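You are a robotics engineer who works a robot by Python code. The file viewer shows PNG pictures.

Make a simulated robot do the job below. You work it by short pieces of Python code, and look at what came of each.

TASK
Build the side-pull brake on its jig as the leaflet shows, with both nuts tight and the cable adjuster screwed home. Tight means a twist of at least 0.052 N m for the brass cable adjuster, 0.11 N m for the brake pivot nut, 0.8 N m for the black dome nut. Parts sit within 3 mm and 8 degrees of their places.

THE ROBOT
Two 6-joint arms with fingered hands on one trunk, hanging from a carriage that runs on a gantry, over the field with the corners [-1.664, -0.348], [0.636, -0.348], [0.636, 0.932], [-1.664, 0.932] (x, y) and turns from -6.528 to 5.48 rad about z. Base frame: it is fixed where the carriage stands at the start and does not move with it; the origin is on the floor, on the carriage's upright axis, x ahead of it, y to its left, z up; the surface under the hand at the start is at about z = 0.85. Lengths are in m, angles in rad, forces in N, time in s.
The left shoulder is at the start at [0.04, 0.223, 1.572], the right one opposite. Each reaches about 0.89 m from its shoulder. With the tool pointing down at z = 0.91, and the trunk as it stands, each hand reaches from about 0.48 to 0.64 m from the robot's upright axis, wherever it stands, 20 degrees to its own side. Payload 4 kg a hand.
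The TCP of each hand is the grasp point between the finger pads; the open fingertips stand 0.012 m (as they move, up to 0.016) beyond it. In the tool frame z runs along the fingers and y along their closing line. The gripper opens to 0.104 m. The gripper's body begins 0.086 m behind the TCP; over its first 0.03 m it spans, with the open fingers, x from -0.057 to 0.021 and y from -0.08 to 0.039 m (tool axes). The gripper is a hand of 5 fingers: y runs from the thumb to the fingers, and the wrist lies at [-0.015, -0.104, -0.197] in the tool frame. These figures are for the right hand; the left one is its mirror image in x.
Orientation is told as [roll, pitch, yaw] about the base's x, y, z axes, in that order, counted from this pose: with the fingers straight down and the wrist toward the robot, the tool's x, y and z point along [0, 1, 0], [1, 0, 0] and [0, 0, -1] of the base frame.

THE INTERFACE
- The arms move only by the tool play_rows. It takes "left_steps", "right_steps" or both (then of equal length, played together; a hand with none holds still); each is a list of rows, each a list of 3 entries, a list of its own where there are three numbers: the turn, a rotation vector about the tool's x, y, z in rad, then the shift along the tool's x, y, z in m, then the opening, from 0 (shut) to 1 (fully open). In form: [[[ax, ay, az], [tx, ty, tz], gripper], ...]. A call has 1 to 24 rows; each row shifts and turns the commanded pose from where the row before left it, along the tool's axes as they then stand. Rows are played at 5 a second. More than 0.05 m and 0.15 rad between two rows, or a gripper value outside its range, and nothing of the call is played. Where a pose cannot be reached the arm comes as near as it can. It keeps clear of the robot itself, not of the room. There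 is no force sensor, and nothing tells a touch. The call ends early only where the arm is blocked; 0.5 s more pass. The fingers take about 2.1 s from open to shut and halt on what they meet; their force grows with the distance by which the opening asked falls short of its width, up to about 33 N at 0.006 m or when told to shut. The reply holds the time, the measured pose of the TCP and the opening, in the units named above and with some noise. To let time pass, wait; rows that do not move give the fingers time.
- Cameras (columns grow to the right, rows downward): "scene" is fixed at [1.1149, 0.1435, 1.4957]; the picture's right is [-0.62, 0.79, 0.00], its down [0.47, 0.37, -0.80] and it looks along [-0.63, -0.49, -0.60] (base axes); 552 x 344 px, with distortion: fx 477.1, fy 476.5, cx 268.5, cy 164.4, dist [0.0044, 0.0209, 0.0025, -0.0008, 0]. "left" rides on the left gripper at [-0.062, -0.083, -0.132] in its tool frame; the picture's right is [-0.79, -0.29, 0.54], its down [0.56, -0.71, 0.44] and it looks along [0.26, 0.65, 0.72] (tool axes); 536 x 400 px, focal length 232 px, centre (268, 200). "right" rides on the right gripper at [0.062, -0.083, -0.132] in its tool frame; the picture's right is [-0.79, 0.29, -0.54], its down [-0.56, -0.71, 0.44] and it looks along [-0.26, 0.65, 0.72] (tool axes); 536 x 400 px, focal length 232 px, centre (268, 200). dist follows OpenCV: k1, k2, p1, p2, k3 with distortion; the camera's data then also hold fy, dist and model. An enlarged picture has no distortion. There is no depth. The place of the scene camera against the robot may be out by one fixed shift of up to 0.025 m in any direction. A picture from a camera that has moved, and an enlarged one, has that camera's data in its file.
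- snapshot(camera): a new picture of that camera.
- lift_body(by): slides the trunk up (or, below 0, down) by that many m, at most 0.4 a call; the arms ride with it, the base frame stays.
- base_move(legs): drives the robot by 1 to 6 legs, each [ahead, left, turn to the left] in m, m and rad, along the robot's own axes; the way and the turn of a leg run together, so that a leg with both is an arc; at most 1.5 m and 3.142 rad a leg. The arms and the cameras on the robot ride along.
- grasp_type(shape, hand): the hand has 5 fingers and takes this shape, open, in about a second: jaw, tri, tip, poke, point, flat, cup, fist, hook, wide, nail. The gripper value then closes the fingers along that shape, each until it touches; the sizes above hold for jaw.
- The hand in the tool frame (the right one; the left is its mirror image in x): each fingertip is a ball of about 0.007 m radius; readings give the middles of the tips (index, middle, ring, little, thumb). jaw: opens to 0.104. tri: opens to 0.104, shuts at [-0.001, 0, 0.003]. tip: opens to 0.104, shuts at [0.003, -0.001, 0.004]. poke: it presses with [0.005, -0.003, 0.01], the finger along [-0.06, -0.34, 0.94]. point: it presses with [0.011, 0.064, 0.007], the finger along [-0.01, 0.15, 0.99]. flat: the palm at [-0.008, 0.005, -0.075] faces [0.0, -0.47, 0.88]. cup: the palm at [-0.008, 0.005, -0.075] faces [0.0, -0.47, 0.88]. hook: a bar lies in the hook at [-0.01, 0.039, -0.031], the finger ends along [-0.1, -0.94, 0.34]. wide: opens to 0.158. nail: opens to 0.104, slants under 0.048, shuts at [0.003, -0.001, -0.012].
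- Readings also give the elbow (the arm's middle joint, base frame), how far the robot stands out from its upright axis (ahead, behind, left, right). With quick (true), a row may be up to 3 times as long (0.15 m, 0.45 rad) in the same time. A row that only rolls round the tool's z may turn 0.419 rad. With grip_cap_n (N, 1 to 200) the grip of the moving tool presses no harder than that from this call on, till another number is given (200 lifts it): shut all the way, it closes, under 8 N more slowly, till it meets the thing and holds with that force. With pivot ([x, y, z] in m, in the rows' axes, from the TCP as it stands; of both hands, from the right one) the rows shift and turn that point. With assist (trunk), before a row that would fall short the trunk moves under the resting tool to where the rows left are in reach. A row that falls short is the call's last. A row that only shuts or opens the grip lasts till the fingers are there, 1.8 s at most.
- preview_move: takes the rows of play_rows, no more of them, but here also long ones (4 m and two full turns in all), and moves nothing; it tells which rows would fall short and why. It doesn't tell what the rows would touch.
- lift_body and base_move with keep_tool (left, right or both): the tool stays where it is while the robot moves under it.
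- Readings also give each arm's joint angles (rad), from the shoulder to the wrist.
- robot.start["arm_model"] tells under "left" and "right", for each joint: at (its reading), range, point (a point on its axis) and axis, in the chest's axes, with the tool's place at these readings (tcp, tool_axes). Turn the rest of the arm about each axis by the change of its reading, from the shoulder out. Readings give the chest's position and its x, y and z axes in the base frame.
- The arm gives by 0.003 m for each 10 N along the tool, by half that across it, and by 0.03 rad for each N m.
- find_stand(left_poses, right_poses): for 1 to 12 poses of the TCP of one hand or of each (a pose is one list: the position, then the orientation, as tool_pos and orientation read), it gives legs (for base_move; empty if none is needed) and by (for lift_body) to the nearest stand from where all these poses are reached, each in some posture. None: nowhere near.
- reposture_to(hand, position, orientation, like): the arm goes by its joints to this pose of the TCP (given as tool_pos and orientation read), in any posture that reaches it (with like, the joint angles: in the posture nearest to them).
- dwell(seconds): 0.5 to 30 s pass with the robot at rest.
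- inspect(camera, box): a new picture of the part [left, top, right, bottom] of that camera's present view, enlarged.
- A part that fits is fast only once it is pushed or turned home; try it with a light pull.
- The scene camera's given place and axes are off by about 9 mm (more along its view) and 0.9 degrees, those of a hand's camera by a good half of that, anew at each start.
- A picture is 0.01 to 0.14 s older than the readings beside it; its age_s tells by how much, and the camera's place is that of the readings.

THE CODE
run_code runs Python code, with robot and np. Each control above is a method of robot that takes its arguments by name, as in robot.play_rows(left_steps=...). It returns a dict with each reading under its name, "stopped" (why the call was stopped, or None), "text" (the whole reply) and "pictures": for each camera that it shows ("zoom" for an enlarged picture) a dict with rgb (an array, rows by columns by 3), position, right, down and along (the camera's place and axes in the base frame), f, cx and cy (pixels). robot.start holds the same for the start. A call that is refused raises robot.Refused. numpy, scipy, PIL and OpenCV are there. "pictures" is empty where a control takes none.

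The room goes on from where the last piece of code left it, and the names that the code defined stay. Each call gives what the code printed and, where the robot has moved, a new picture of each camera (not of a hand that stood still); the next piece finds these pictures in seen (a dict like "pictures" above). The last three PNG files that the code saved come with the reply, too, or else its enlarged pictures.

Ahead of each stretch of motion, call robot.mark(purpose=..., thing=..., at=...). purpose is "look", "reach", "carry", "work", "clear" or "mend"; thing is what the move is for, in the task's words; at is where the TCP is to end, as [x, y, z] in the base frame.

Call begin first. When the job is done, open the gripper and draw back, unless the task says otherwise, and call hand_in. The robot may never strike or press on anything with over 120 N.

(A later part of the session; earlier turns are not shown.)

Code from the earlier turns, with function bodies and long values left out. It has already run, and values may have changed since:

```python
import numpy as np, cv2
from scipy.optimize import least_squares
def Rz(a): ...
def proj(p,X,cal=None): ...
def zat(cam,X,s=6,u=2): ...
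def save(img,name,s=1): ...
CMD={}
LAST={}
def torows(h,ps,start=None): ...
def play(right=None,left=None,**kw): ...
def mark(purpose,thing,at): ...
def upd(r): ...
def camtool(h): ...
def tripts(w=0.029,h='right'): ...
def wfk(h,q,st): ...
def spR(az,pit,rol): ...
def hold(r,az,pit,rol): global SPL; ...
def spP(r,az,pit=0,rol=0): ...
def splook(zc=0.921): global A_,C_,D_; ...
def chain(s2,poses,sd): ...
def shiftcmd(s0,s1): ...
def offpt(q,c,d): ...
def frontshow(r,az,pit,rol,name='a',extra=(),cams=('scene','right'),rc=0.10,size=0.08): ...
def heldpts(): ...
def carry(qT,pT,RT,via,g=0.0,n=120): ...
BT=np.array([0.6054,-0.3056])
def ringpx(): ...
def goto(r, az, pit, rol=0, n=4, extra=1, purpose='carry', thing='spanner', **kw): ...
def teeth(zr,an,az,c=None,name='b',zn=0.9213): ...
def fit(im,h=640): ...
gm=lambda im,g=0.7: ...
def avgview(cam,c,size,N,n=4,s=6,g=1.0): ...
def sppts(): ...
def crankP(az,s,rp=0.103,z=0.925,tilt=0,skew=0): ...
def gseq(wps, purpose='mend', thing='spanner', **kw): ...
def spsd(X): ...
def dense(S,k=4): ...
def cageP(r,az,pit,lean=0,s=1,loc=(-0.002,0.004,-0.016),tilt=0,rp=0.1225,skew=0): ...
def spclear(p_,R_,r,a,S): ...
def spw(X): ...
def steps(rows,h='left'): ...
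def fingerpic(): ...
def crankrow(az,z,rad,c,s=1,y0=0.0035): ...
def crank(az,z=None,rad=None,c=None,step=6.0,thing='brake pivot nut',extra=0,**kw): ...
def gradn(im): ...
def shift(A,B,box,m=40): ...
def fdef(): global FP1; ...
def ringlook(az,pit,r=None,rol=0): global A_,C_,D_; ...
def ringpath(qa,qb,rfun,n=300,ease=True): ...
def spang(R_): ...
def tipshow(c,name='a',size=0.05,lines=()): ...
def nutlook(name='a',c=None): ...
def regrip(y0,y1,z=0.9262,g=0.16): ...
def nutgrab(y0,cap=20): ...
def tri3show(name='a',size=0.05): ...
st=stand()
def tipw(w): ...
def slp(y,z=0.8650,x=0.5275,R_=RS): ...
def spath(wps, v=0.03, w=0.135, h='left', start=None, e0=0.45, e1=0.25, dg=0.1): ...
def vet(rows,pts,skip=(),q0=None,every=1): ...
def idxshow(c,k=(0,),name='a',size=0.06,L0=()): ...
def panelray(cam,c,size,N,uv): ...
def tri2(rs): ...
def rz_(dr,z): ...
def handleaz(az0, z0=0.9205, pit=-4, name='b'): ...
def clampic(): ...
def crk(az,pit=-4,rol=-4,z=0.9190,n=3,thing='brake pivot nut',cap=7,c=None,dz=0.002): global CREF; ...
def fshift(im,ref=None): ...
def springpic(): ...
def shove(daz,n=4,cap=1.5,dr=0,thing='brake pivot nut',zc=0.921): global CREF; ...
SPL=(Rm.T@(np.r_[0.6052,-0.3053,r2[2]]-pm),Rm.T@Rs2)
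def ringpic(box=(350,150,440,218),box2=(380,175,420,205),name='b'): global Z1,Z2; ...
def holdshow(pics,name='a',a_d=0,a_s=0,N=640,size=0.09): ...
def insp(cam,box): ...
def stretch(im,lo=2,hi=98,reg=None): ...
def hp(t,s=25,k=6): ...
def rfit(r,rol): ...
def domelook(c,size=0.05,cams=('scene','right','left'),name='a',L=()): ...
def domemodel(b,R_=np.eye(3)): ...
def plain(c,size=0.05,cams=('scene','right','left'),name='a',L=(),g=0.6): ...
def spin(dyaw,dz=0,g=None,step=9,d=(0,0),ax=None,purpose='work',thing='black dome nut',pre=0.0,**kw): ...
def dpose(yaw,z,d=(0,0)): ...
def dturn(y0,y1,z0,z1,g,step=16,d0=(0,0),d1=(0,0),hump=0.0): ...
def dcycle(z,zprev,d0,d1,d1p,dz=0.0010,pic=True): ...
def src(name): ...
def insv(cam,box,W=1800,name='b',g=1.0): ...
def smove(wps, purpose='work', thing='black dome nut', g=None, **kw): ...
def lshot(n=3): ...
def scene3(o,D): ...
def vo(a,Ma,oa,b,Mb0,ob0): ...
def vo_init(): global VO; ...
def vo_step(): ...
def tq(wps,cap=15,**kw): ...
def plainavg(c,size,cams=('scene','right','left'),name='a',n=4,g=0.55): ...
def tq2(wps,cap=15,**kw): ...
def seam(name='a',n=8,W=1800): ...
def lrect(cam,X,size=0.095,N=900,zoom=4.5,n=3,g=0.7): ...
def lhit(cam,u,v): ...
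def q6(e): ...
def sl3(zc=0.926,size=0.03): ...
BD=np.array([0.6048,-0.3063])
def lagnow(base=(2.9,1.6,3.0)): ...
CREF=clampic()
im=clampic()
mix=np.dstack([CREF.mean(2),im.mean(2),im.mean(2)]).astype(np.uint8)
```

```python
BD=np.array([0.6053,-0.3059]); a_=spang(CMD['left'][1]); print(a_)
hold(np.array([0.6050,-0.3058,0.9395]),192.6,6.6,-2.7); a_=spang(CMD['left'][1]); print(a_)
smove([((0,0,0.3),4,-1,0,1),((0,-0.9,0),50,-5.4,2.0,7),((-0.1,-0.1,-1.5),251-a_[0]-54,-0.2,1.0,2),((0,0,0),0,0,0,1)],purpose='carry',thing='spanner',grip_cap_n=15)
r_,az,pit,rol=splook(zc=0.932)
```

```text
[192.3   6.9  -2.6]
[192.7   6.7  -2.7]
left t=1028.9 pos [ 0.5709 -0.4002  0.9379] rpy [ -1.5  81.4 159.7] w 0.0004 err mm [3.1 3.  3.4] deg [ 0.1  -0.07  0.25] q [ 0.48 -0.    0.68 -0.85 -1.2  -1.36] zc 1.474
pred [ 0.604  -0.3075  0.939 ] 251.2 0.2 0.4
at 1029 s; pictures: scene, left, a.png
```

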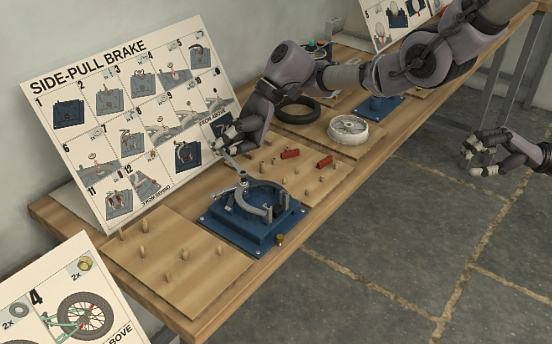

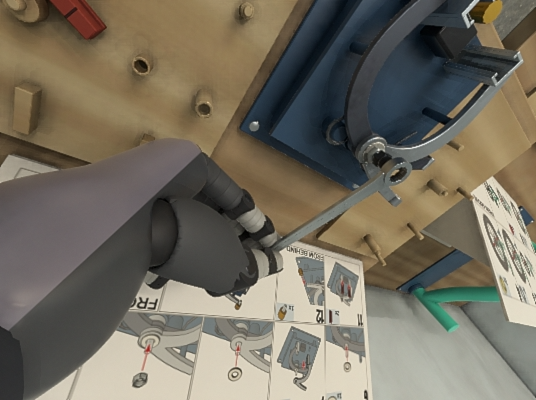

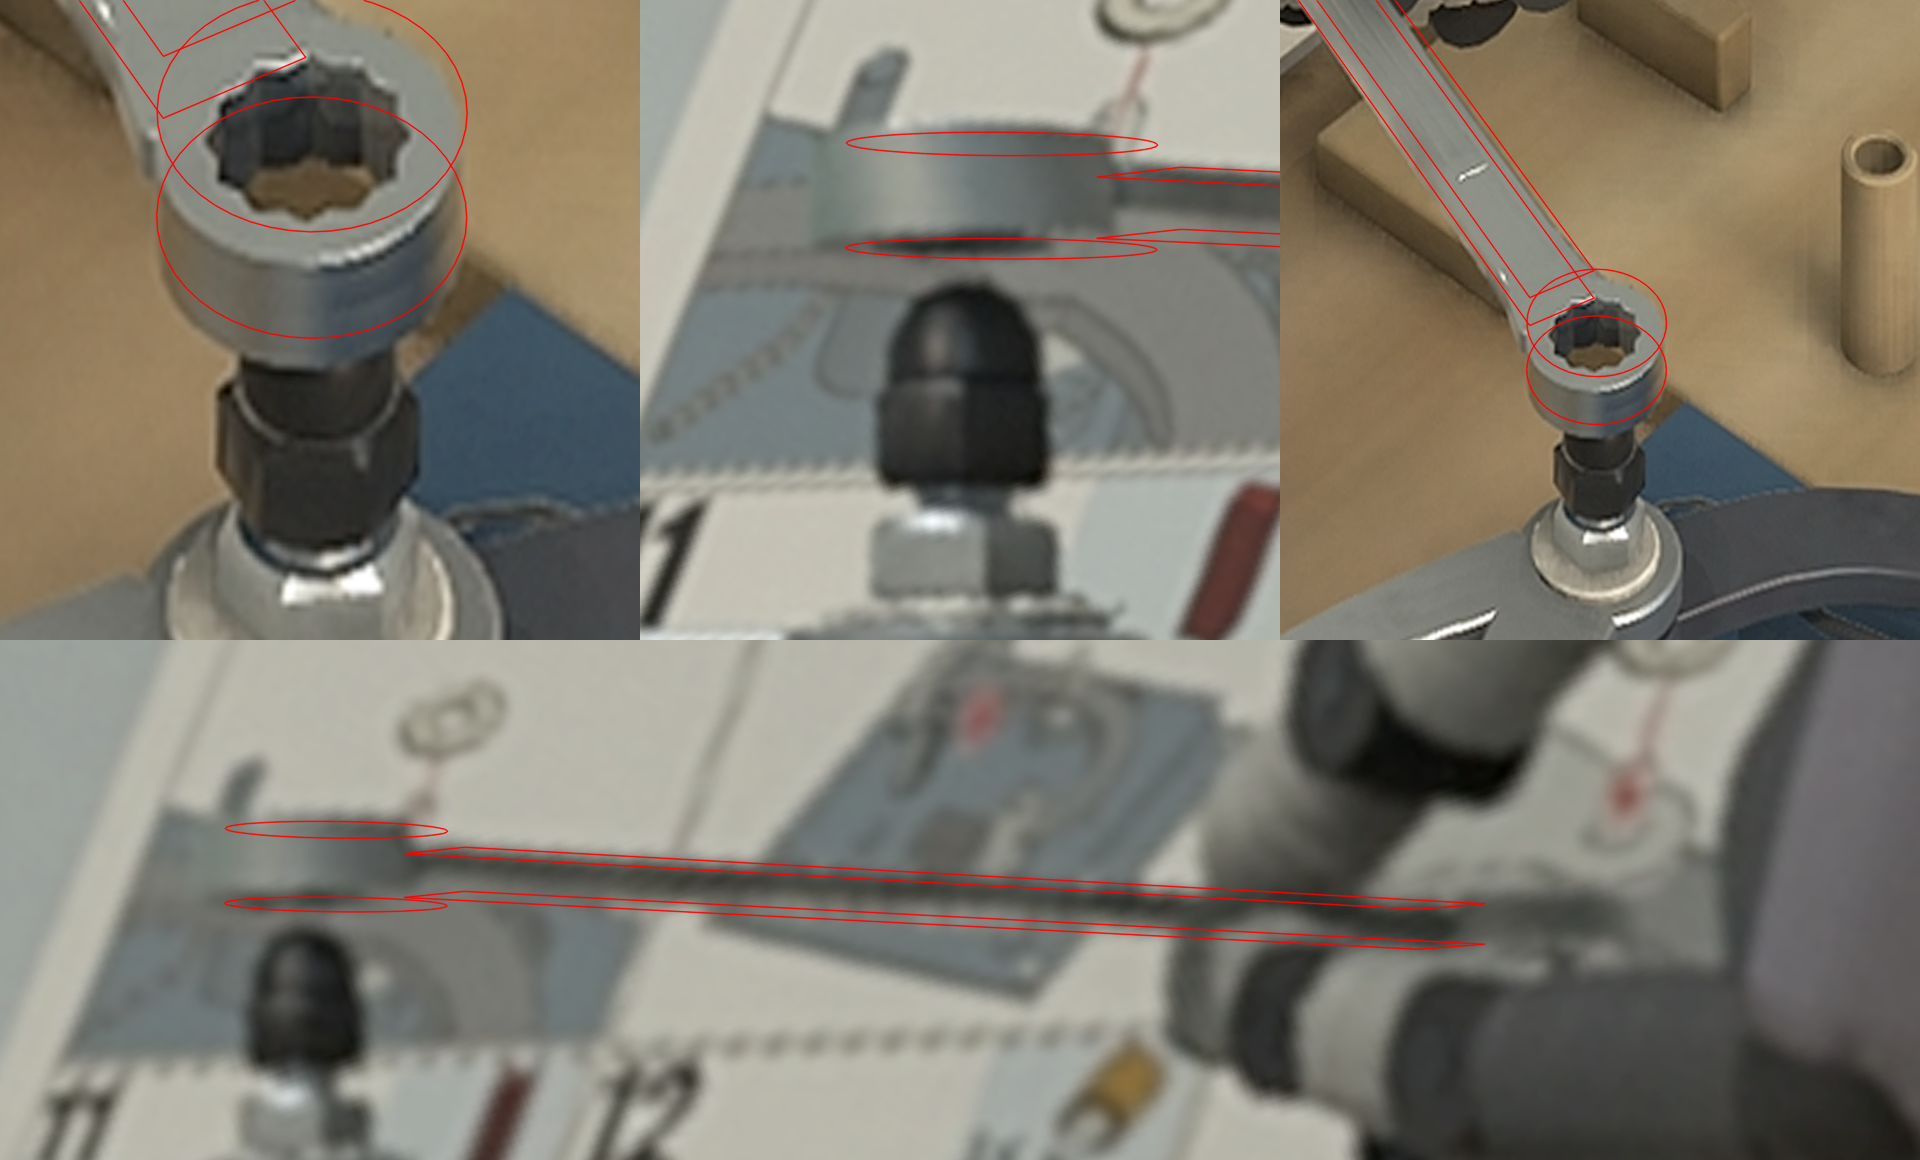

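```python
hold(np.r_[BD+[0.00033,-0.00038],0.9394],251.2,0.3,0.4)
def hline(zr=0.9262,show=None):
    p,R=CMD['left']; az=spang(R)[0]; F=spR(az,0,0); r0=np.r_[(p+R@SPL[0])[:2]+[0.0029,0.0016],zr]; U=np.arange(0.016,0.088,0.0001); Wv=np.arange(-0.010,0.010,0.00005)
    G=r0+U[:,None,None]*F[:,0]+Wv[None,:,None]*F[:,1]; acc=0
    for _ in range(4):
        q_=zat('scene',r0+F[:,0]*0.05,6,2); uv=proj(q_,G).astype(np.float32); acc=acc+cv2.remap(q_['rgb'],uv[...,0],uv[...,1],cv2.INTER_CUBIC).astype(float)/4
    ch=cv2.GaussianBlur(acc[...,0]-acc[...,2],(0,0),2.0)/(cv2.GaussianBlur(acc.mean(2),(0,0),2.0)+20); g_=np.gradient(ch,axis=1); pts=[]
    for i in range(60,len(U)-20,10):
        a=g_[i-5:i+5].mean(0); l=30+np.argmin(a[30:180]); r=220+np.argmax(a[220:370]); pts.append((U[i]*1000,(Wv[l]+Wv[r])*500,(Wv[r]-Wv[l])*1000,min(-a[l],a[r])))
    pts=np.array(pts); k=pts[:,3]>0.3*np.percentile(pts[:,3],80); s=least_squares(lambda x:x[0]+x[1]*pts[k,0]/100-pts[k,1],[0,0],loss='cauchy',f_scale=0.1).x
    print('handle: at ring %.2f, at clamp %.2f mm (+ = lags), n %d, res %.2f, width %.1f'%(s[0],s[0]+s[1],k.sum(),np.median(abs(s[0]+s[1]*pts[k,0]/100-pts[k,1])),np.median(pts[k,2])))
    im=acc.astype(np.uint8).copy()
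    for u_,w_,_,_ in pts[k]: cv2.circle(im,(int((w_+10)*20),int((u_-16)*10)),2,(255,0,0),-1)
    return im
smove([((-0.33,0.38,-4.0),0,-0.2,0.3,2),((0,0,-3.5),0,0,0,2),((0,0,-5.3),-0.5,0,0,3),((0,0,0),0,0,0,1)],purpose='carry',thing='spanner',grip_cap_n=15)
plainavg(np.r_[BT,0.9245],0.024,n=2); h0=hline(); lagnow(); save(h0,'b')
```

```text
left t=1030.7 pos [ 0.5699 -0.3991  0.9241] rpy [  0.6  81.7 161.2] w 0.0004 err mm [3.3 3.4 2. ] deg [-0.02 -0.07  0.12] q [ 0.49 -0.01  0.6  -0.88 -1.15 -1.3 ] zc 1.474
handle: at ring -1.12, at clamp -0.91 mm (+ = lags), n 46, res 0.04, width 11.3
az 250.4 err world [[3.6, 2.2, 3.0], [3.0, 4.6, 1.1], [4.6, 1.1, 3.3]] rad/tan/z [-0.47  1.09  0.14]
at 1031 s; pictures: scene, left, a.png, b.png
```

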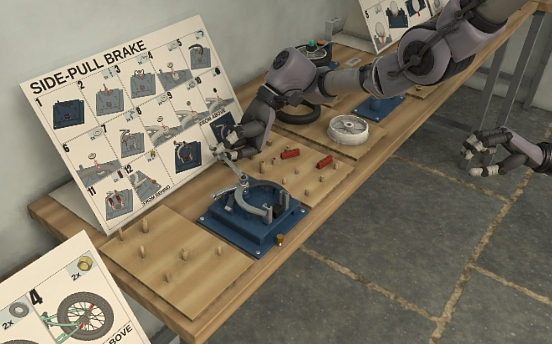

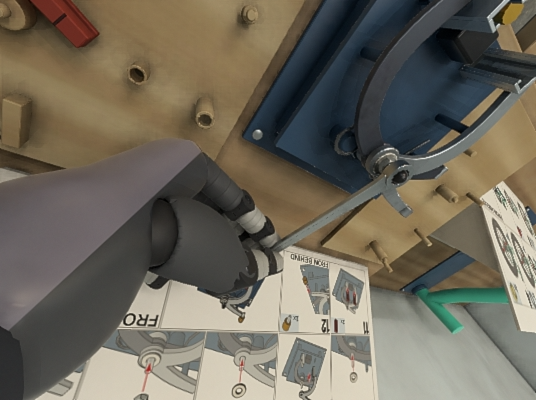

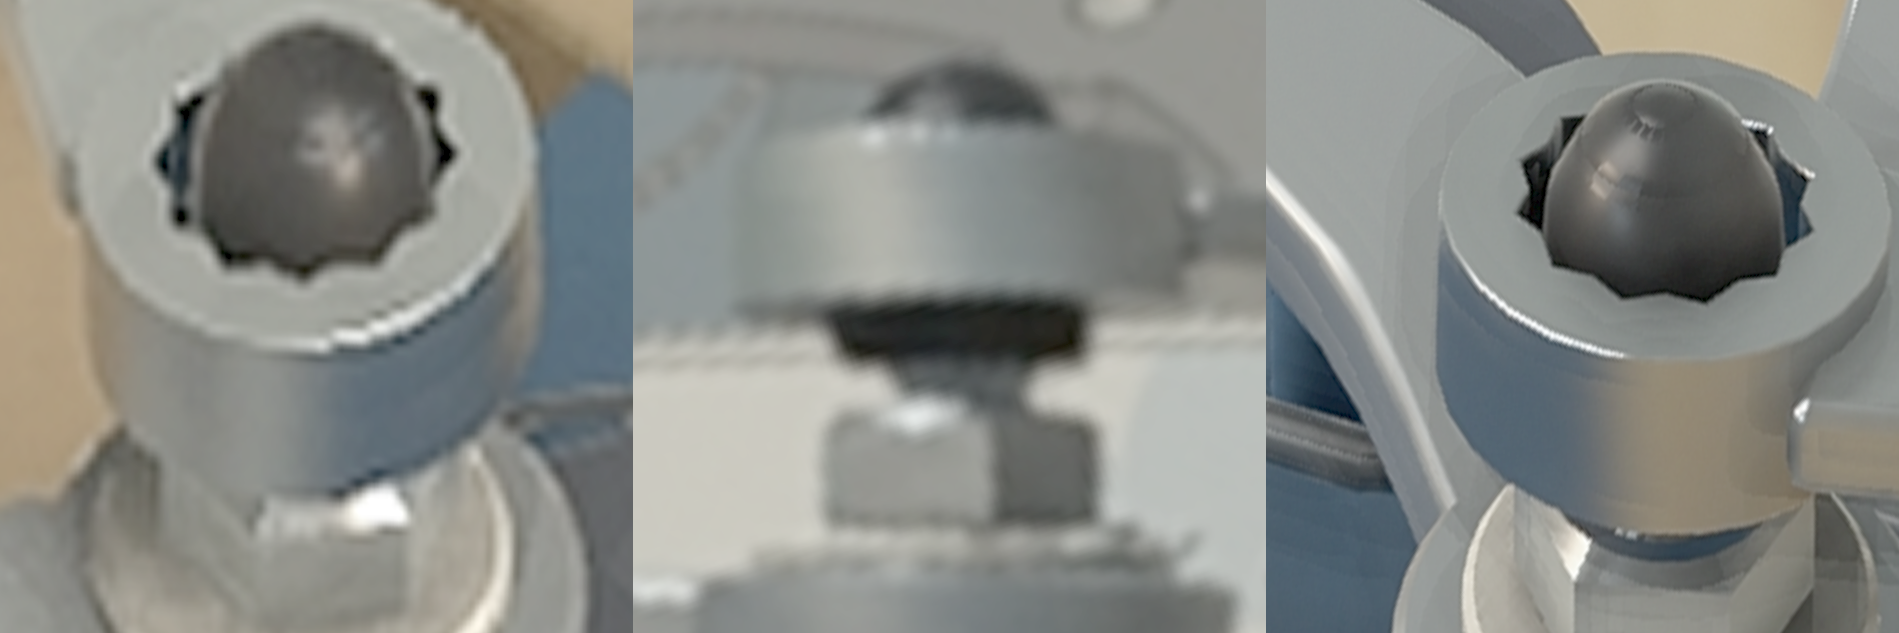

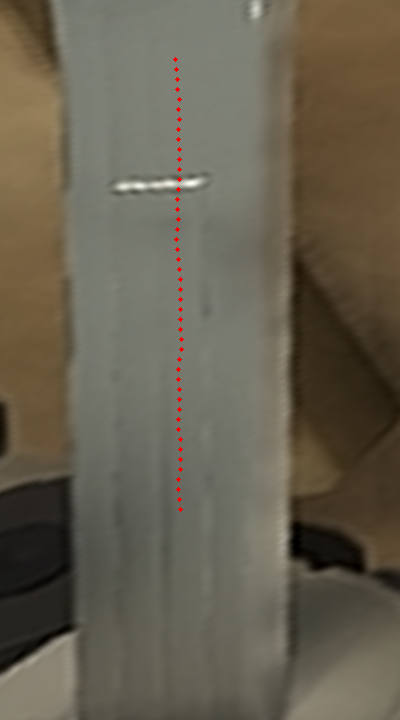

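```python
smove([((0,0,-0.3),-4,0,-1,1),((0,0,0),-10.4,0,-2.2,2),((0,0,0),0,0,0,2)],grip_cap_n=22)
plainavg(np.r_[BT,0.9245],0.024,n=2,name='c'); h1=hline(); lagnow(); CREF=clampic()
smove([((0,0,0),-14,0,0,2)],grip_cap_n=22)
h2=hline(); lagnow(); im=clampic(); print(fshift(im)); plainavg(np.r_[BT,0.9245],0.024,n=2)
upd(robot.dwell(seconds=1.0)); h3=hline(); lagnow(); im2=clampic(); print(fshift(im2))
mix=np.dstack([CREF.mean(2),im.mean(2),im.mean(2)]).astype(np.uint8); save(np.hstack([h1,h2,h3,fit(mix,720)[:,:700]]),'b')
```

```text
left t=1031.8 pos [ 0.5466 -0.3874  0.9257] rpy [  0.4  78.7 146.4] w 0.0004 err mm [2.1 3.2 3.7] deg [-0.11 -0.18 -0.05] q [ 0.28 -0.04  0.97 -0.81 -1.09 -1.63] zc 1.474
handle: at ring -1.04, at clamp -2.67 mm (+ = lags), n 57, res 0.04, width 10.5
az 236.0 err world [[2.5, 1.4, 4.1], [1.7, 5.1, 3.4], [2.9, 0.9, 3.1]] rad/tan/z [0.47 0.11 0.59]
left t=1032.6 pos [ 0.5298 -0.3704  0.9243] rpy [  0.1  78.5 132. ] w 0.0004 err mm [3.3 3.7 2.4] deg [ 0.04 -0.07 -0.1 ] q [ 0.11 -0.05  1.2  -0.76 -0.97 -1.88] zc 1.474
handle: at ring -0.98, at clamp -2.64 mm (+ = lags), n 59, res 0.04, width 9.9
az 222.0 err world [[3.2, 2.4, 2.9], [3.5, 5.0, 1.9], [2.6, 1.4, 2.5]] rad/tan/z [-0.19 -0.23 -0.31]
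[[-0.1, -0.1], [0.3, -0.3], [0.0, -0.1], [-0.2, -0.8]]
handle: at ring -0.96, at clamp -3.12 mm (+ = lags), n 59, res 0.04, width 9.9
az 222.0 err world [[3.0, 2.6, 2.8], [3.3, 5.1, 1.8], [2.8, 1.7, 2.3]] rad/tan/z [-0.39 -0.39 -0.48]
[[-0.0, -0.0], [0.1, -0.5], [-0.1, -0.3], [-0.3, -0.5]]
at 1034 s; pictures: scene, left, c.png, a.png, b.png
```

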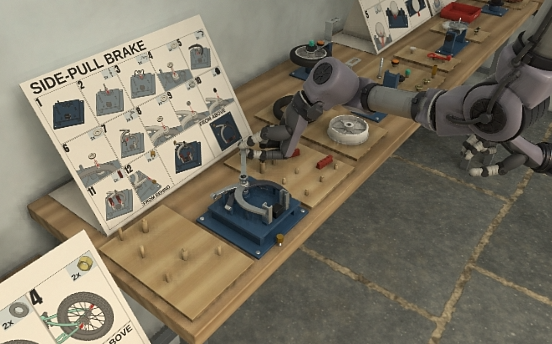

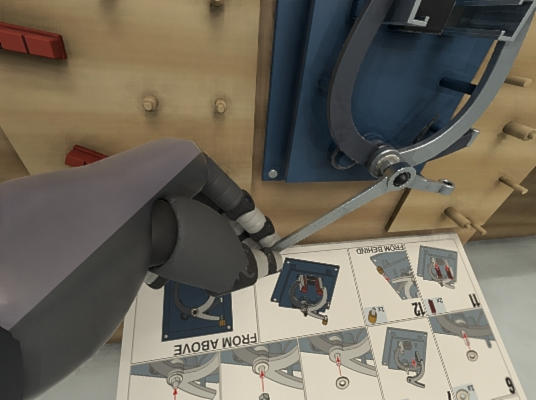

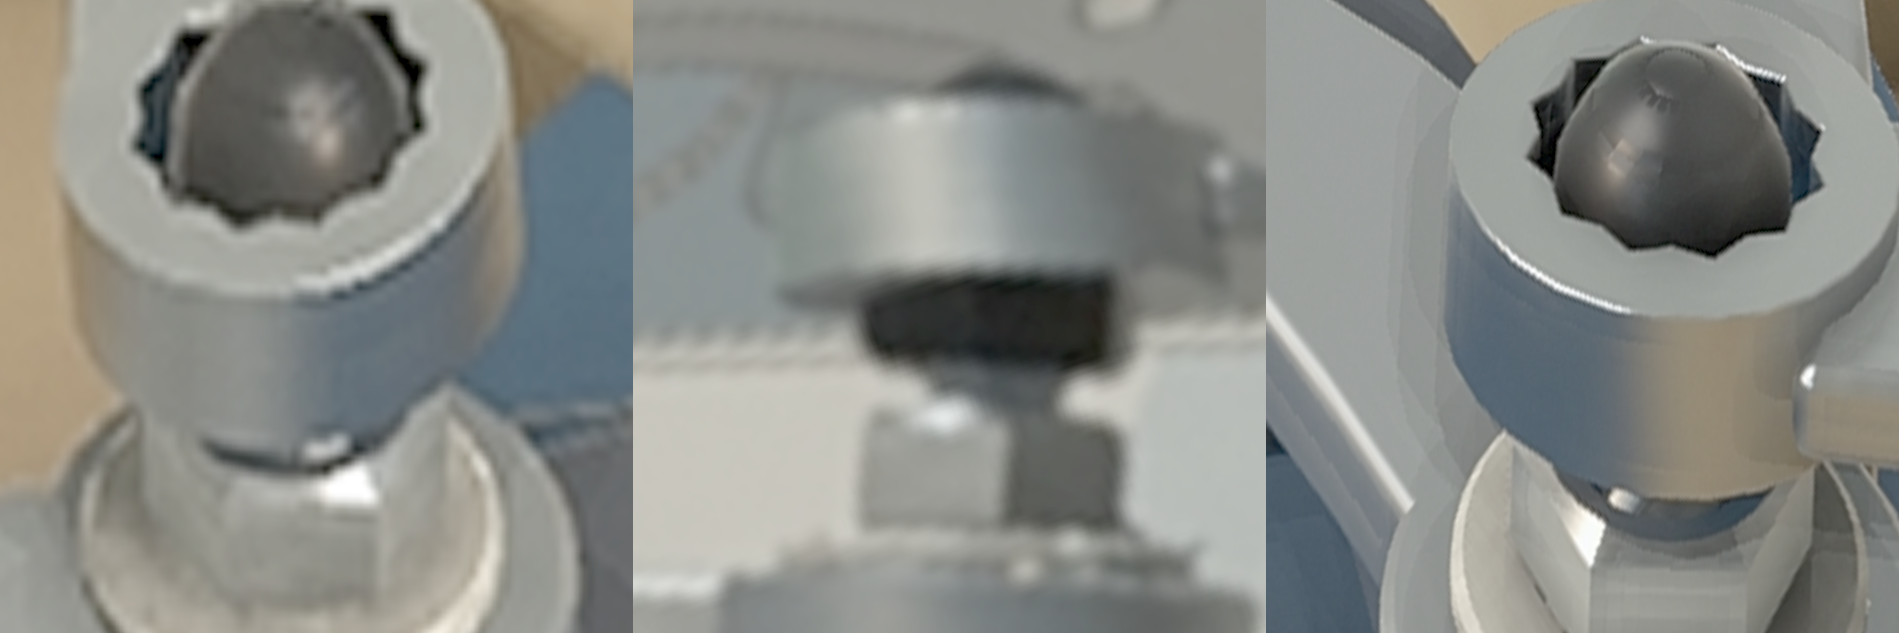

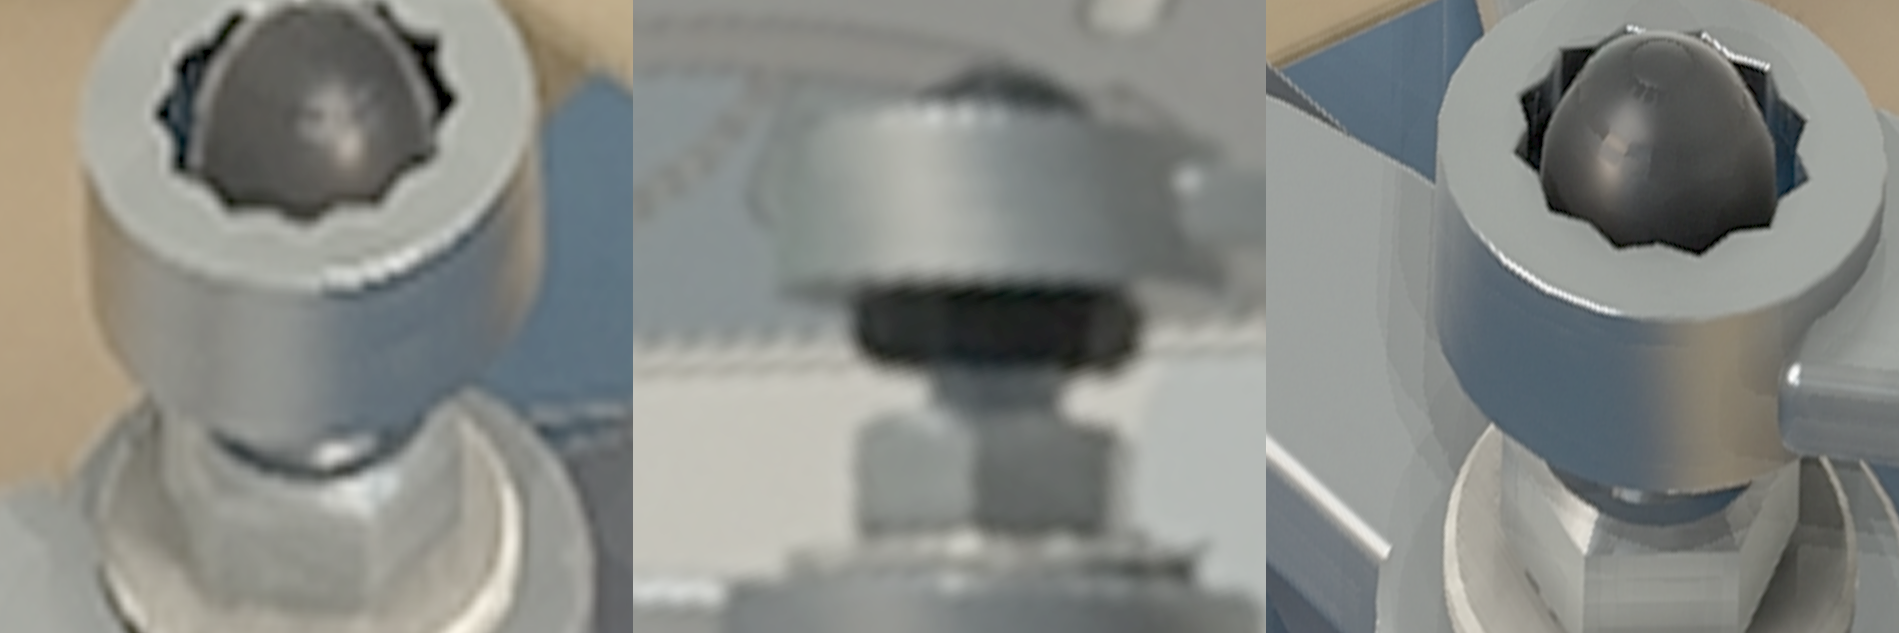

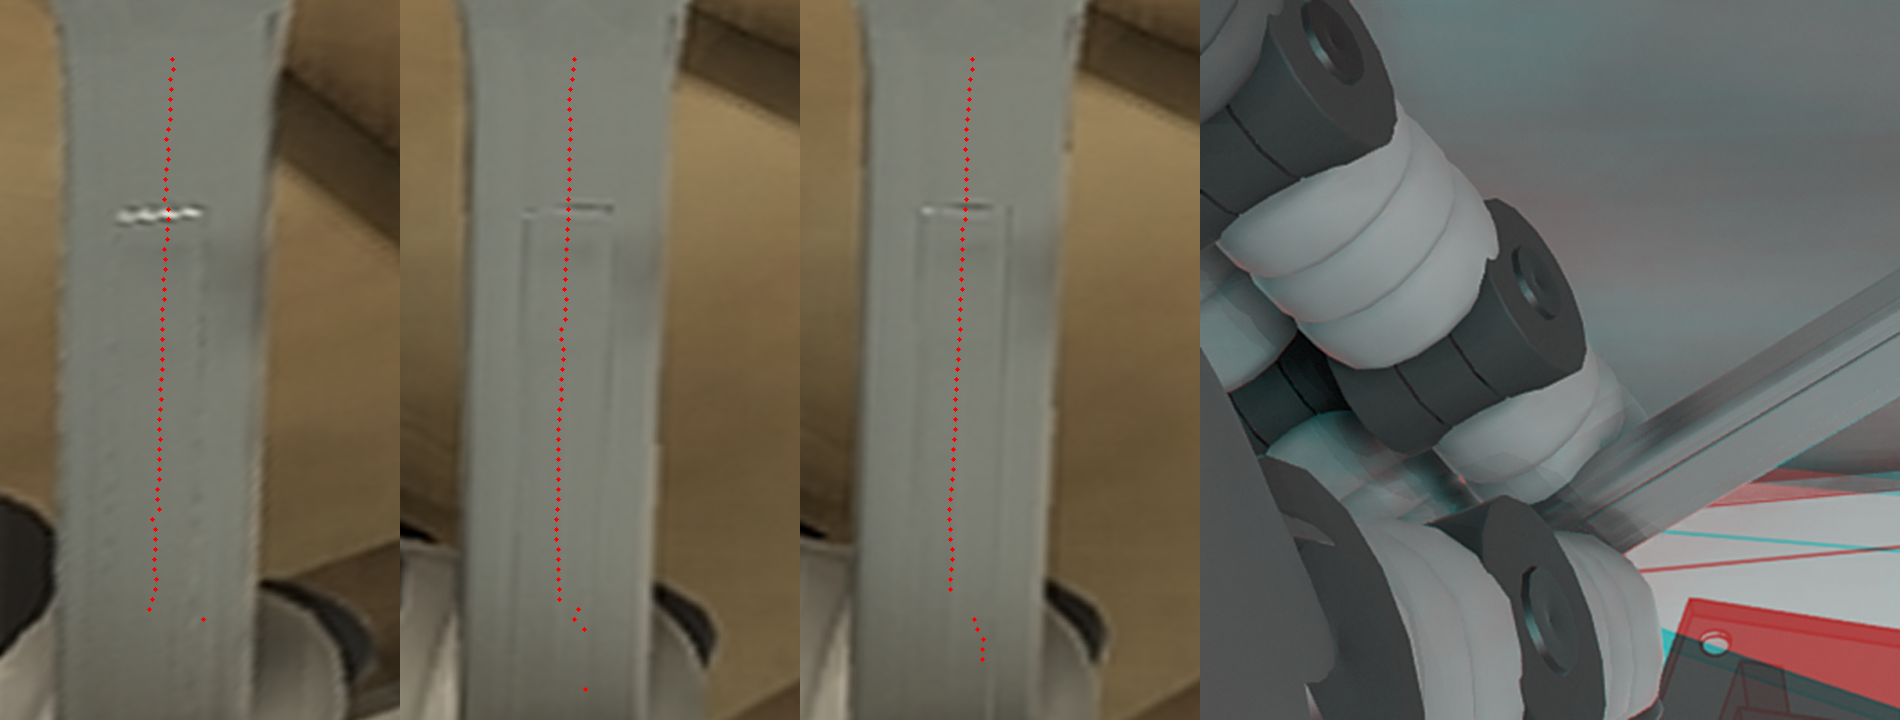

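```python
smove([((0,0,-2.5),-8,-1.4,0,1)],grip_cap_n=22)
h2=hline(); lagnow(); im=clampic(); print(fshift(im)); plainavg(np.r_[BT,0.9245],0.024,n=2)
upd(robot.dwell(seconds=1.0)); h3=hline(); lagnow(); im2=clampic(); print(fshift(im2)); plainavg(np.r_[BT,0.9245],0.024,n=2,name='b')
```

```text
left t=1034.2 pos [ 0.5215 -0.3604  0.9257] rpy [  6.9  78.6 130.9] w 0.0004 err mm [3.4 2.5 3.8] deg [-0.13 -0.26  0.1 ] q [ 0.02 -0.05  1.32 -0.7  -0.89 -2.03] zc 1.474
handle: at ring -1.04, at clamp -1.25 mm (+ = lags), n 57, res 0.07, width 10.0
az 214.0 err world [[2.9, 1.3, 3.8], [3.8, 3.8, 3.9], [2.9, 0.4, 4.0]] rad/tan/z [0.4  0.61 0.88]
[[-0.1, -0.3], [0.5, -0.8], [-0.2, -0.4], [-0.6, -2.8]]
handle: at ring -1.02, at clamp -2.11 mm (+ = lags), n 56, res 0.06, width 10.0
az 214.0 err world [[2.4, 0.9, 4.6], [2.9, 4.2, 2.7], [2.6, 0.5, 4.2]] rad/tan/z [0.83 0.54 1.38]
[[-0.1, -0.2], [0.4, -0.9], [-0.1, -0.4], [0.3, -1.0]]
at 1035 s; pictures: scene, left, a.png, b.png
```

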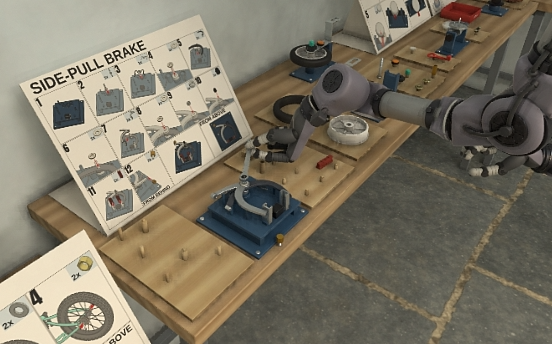

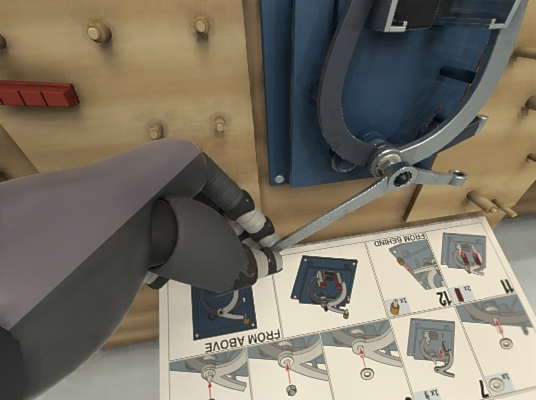

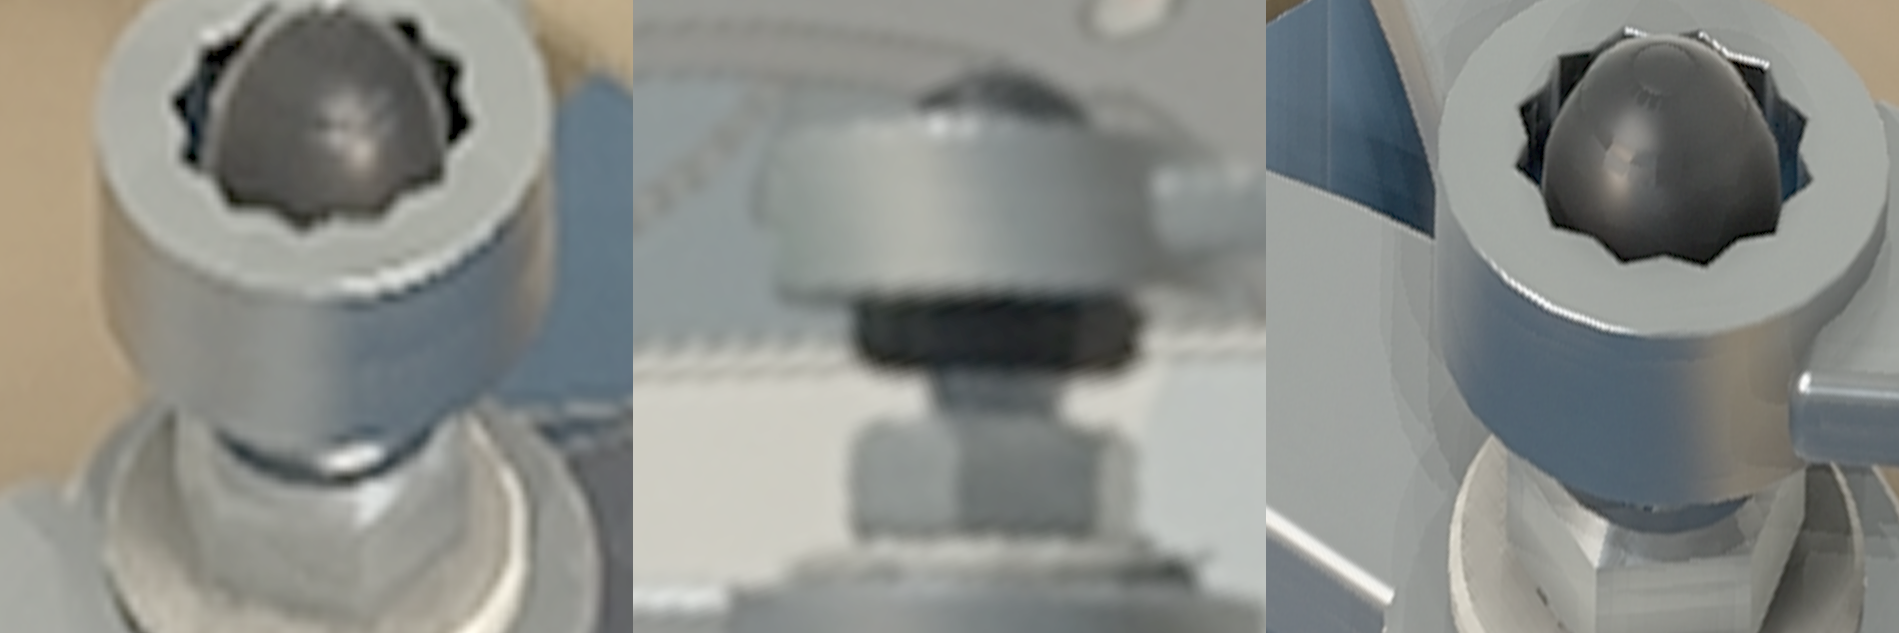

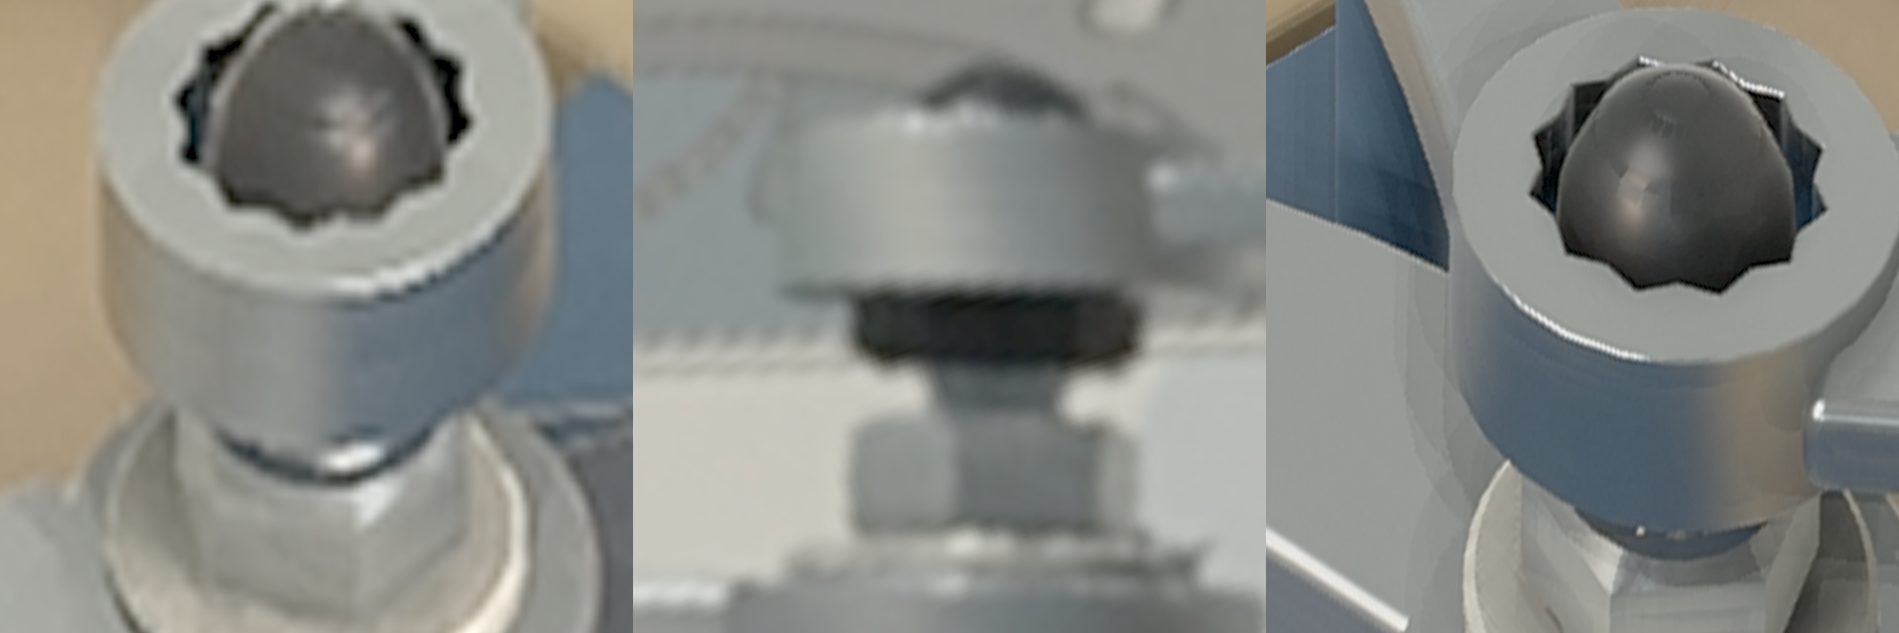

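```python
print(spang(CMD['left'][1]))
smove([((0,0,-0.5),22,-0.3,0,3),((0,0,-1.0),14.5,-0.3,0,3),((0,0,0),0,0,0,1)],grip_cap_n=22)
r_,az,pit,rol=splook(zc=0.926); lagnow(); CREF=clampic()
def tugrows(azs,drs,dzs,rots=None):
    p,R=CMD['left']; r=p+R@SPL[0]; a0=spang(R); rows=[]
    for i,(a,dr,dz) in enumerate(zip(azs,drs,dzs)):
        p_,R_=spP(r+[0,0,dz*0.001]+spR(a,0,0)[:,0]*dr*0.001,a,a0[1],a0[2])
        if rots is not None: R_=Rz(np.radians(rots[i]))@R_
        rows.append((p_,R_,0.0))
    return rows
a0=spang(CMD['left'][1])[0]
rows=tugrows([a0-25.4,a0-50.8,a0-76.2],[3,3,0],[0.5,0.5,0]); print(steps(rows))
dense=tugrows(np.linspace(a0,a0-76.2,20),[1]*20,[0]*20); vet(dense,lambda g:tripts(0.003,'left'),skip=('spanner','dome','nut'))
print(robot.preview_move(left_steps=torows('left',rows))['text'][:600])
```

```text
[214.   -1.4  -2.5]
left t=1036.9 pos [ 0.5682 -0.3975  0.9257] rpy [ 10.4  78.3 170.4] w 0.0004 err mm [1.4 5.1 4.2] deg [-0.01 -0.08 -0.25] q [ 0.45 -0.    0.72 -0.8  -1.15 -1.36] zc 1.474
pred [ 0.6044 -0.3041  0.923 ] 250.3 -2.0 -2.5
az 250.5 err world [[1.8, 4.3, 5.5], [0.9, 5.8, 3.0], [2.8, 1.7, 3.7]] rad/tan/z [-1.16 -1.02  1.58]
(np.float64(0.04533708015042002), np.float64(0.44415350570044276))
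20 rows, step [0.007 0.07 ] min margin 0.04 q end [-0.32  0.12  1.73  0.03 -0.68 -2.96]
  clear [(15.6, 'tube2'), (11.4, 'tube2'), (8.0, 'tube2'), (5.4, 'tube2'), (3.2, 'tube2'), (2.6, 'tube2'), (0.3, 'tube2'), (0.1, 'tube2'), (1.9, 'tube2'), (4.0, 'tube2'), (6.2, 'tube2'), (9.0, 'tube2'), (10.9, 'tube2'), (14.4, 'tube2'), (16.0, 'peg4'), (16.0, 'peg4'), (16.8, 'peg4'), (19.5, 'peg4'), (19.8, 'peg1'), (18.2, 'peg1')]
every row is in reach
left fingertips at the last pose, as now bent (base frame): [[0.511, -0.298, 0.92], [0.496, -0.296, 0.92], [0.486, -0.228, 0.943], [0.471, -0.223, 0.947], [0.506, -0.299, 0.932]]
at 1037 s; pictures: scene, left, a.png
```

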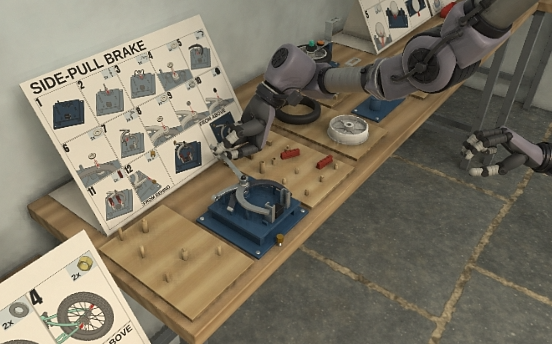

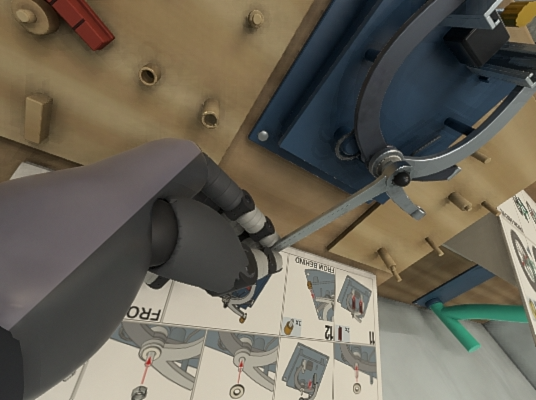

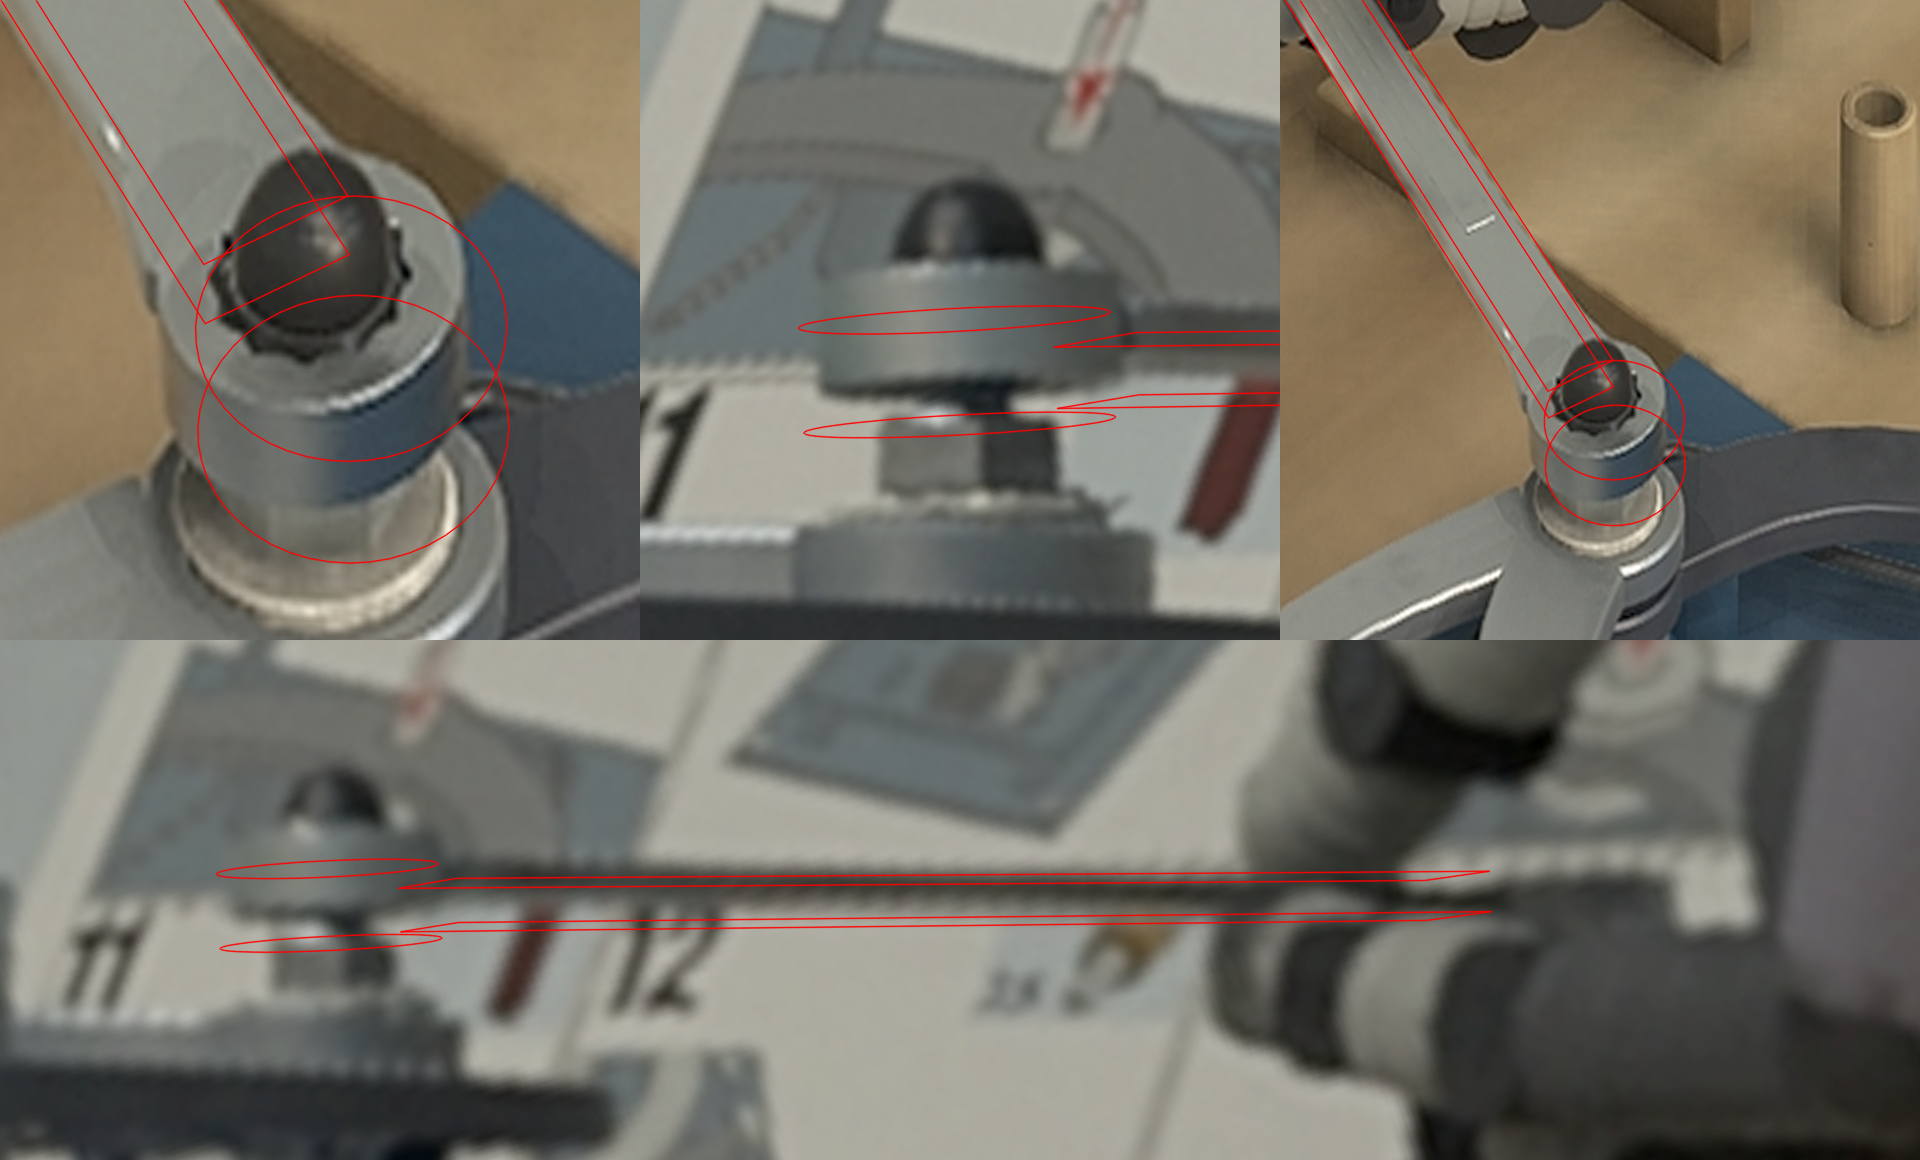

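```python
p,R=CMD['left']; r=p+R@SPL[0]; a0=spang(R); print(a0)
pre=[(*spP(r+[0,0,0.0005],a0[0]+1.0,-3.6,-6.0),0.0)]*2
CM0=CMD['left']; CMD['left']=pre[-1][:2]; a0=a0[0]+1.0
rows=tugrows([a0-25.5,a0-51.0,a0-76.5],[3,3,0],[0.5,0.5,0]); dense=tugrows(np.linspace(a0,a0-76.5,14),[1]*14,[0]*14); CMD['left']=CM0
vet(dense,lambda g:tripts(0.003,'left'),skip=('spanner','dome','nut')); print(steps(pre+rows))
mark('work','black dome nut',rows[-1][0]); play(left=pre+rows,quick=True,grip_cap_n=22)
lagnow(); r_,az,pit,rol=splook(zc=0.926); im=clampic(); mix=np.dstack([CREF.mean(2),im.mean(2),im.mean(2)]).astype(np.uint8); save(np.hstack([im,mix]),'b'); plainavg(np.r_[BT,0.9235],0.024,n=3,name='c')
```

```text
[250.5  -2.   -2.5]
14 rows, step [0.01  0.103] min margin 0.05 q end [-0.31  0.13  1.77  0.08 -0.8  -2.96]
  clear [(22.4, 'tube2'), (16.9, 'tube2'), (12.7, 'tube2'), (9.1, 'tube2'), (6.0, 'tube2'), (5.8, 'tube2'), (8.9, 'tube2'), (11.6, 'tube2'), (14.4, 'tube2'), (18.6, 'tube2'), (21.7, 'peg4'), (22.5, 'peg4'), (25.6, 'peg4'), (25.1, 'peg1')]
(np.float64(0.045458194908110615), np.float64(0.4450589592585544))
left t=1038.5 pos [ 0.5058 -0.2972  0.9302] rpy [14.2 74.7 98.6] w 0.0004 err mm [2.6 0.5 5.4] deg [-0.18  0.04 -0.14] q [-0.31  0.15  1.79  0.09 -0.81 -2.95] zc 1.4741
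az 175.0 err world [[2.7, 0.2, 5.4], [2.5, 0.8, 5.3], [2.1, -0.5, 5.9]] rad/tan/z [0.37 1.82 2.64]
pred [ 0.6051 -0.3088  0.9245] 174.8 -3.6 -5.8
at 1038 s; pictures: scene, left, a.png, b.png, c.png
```

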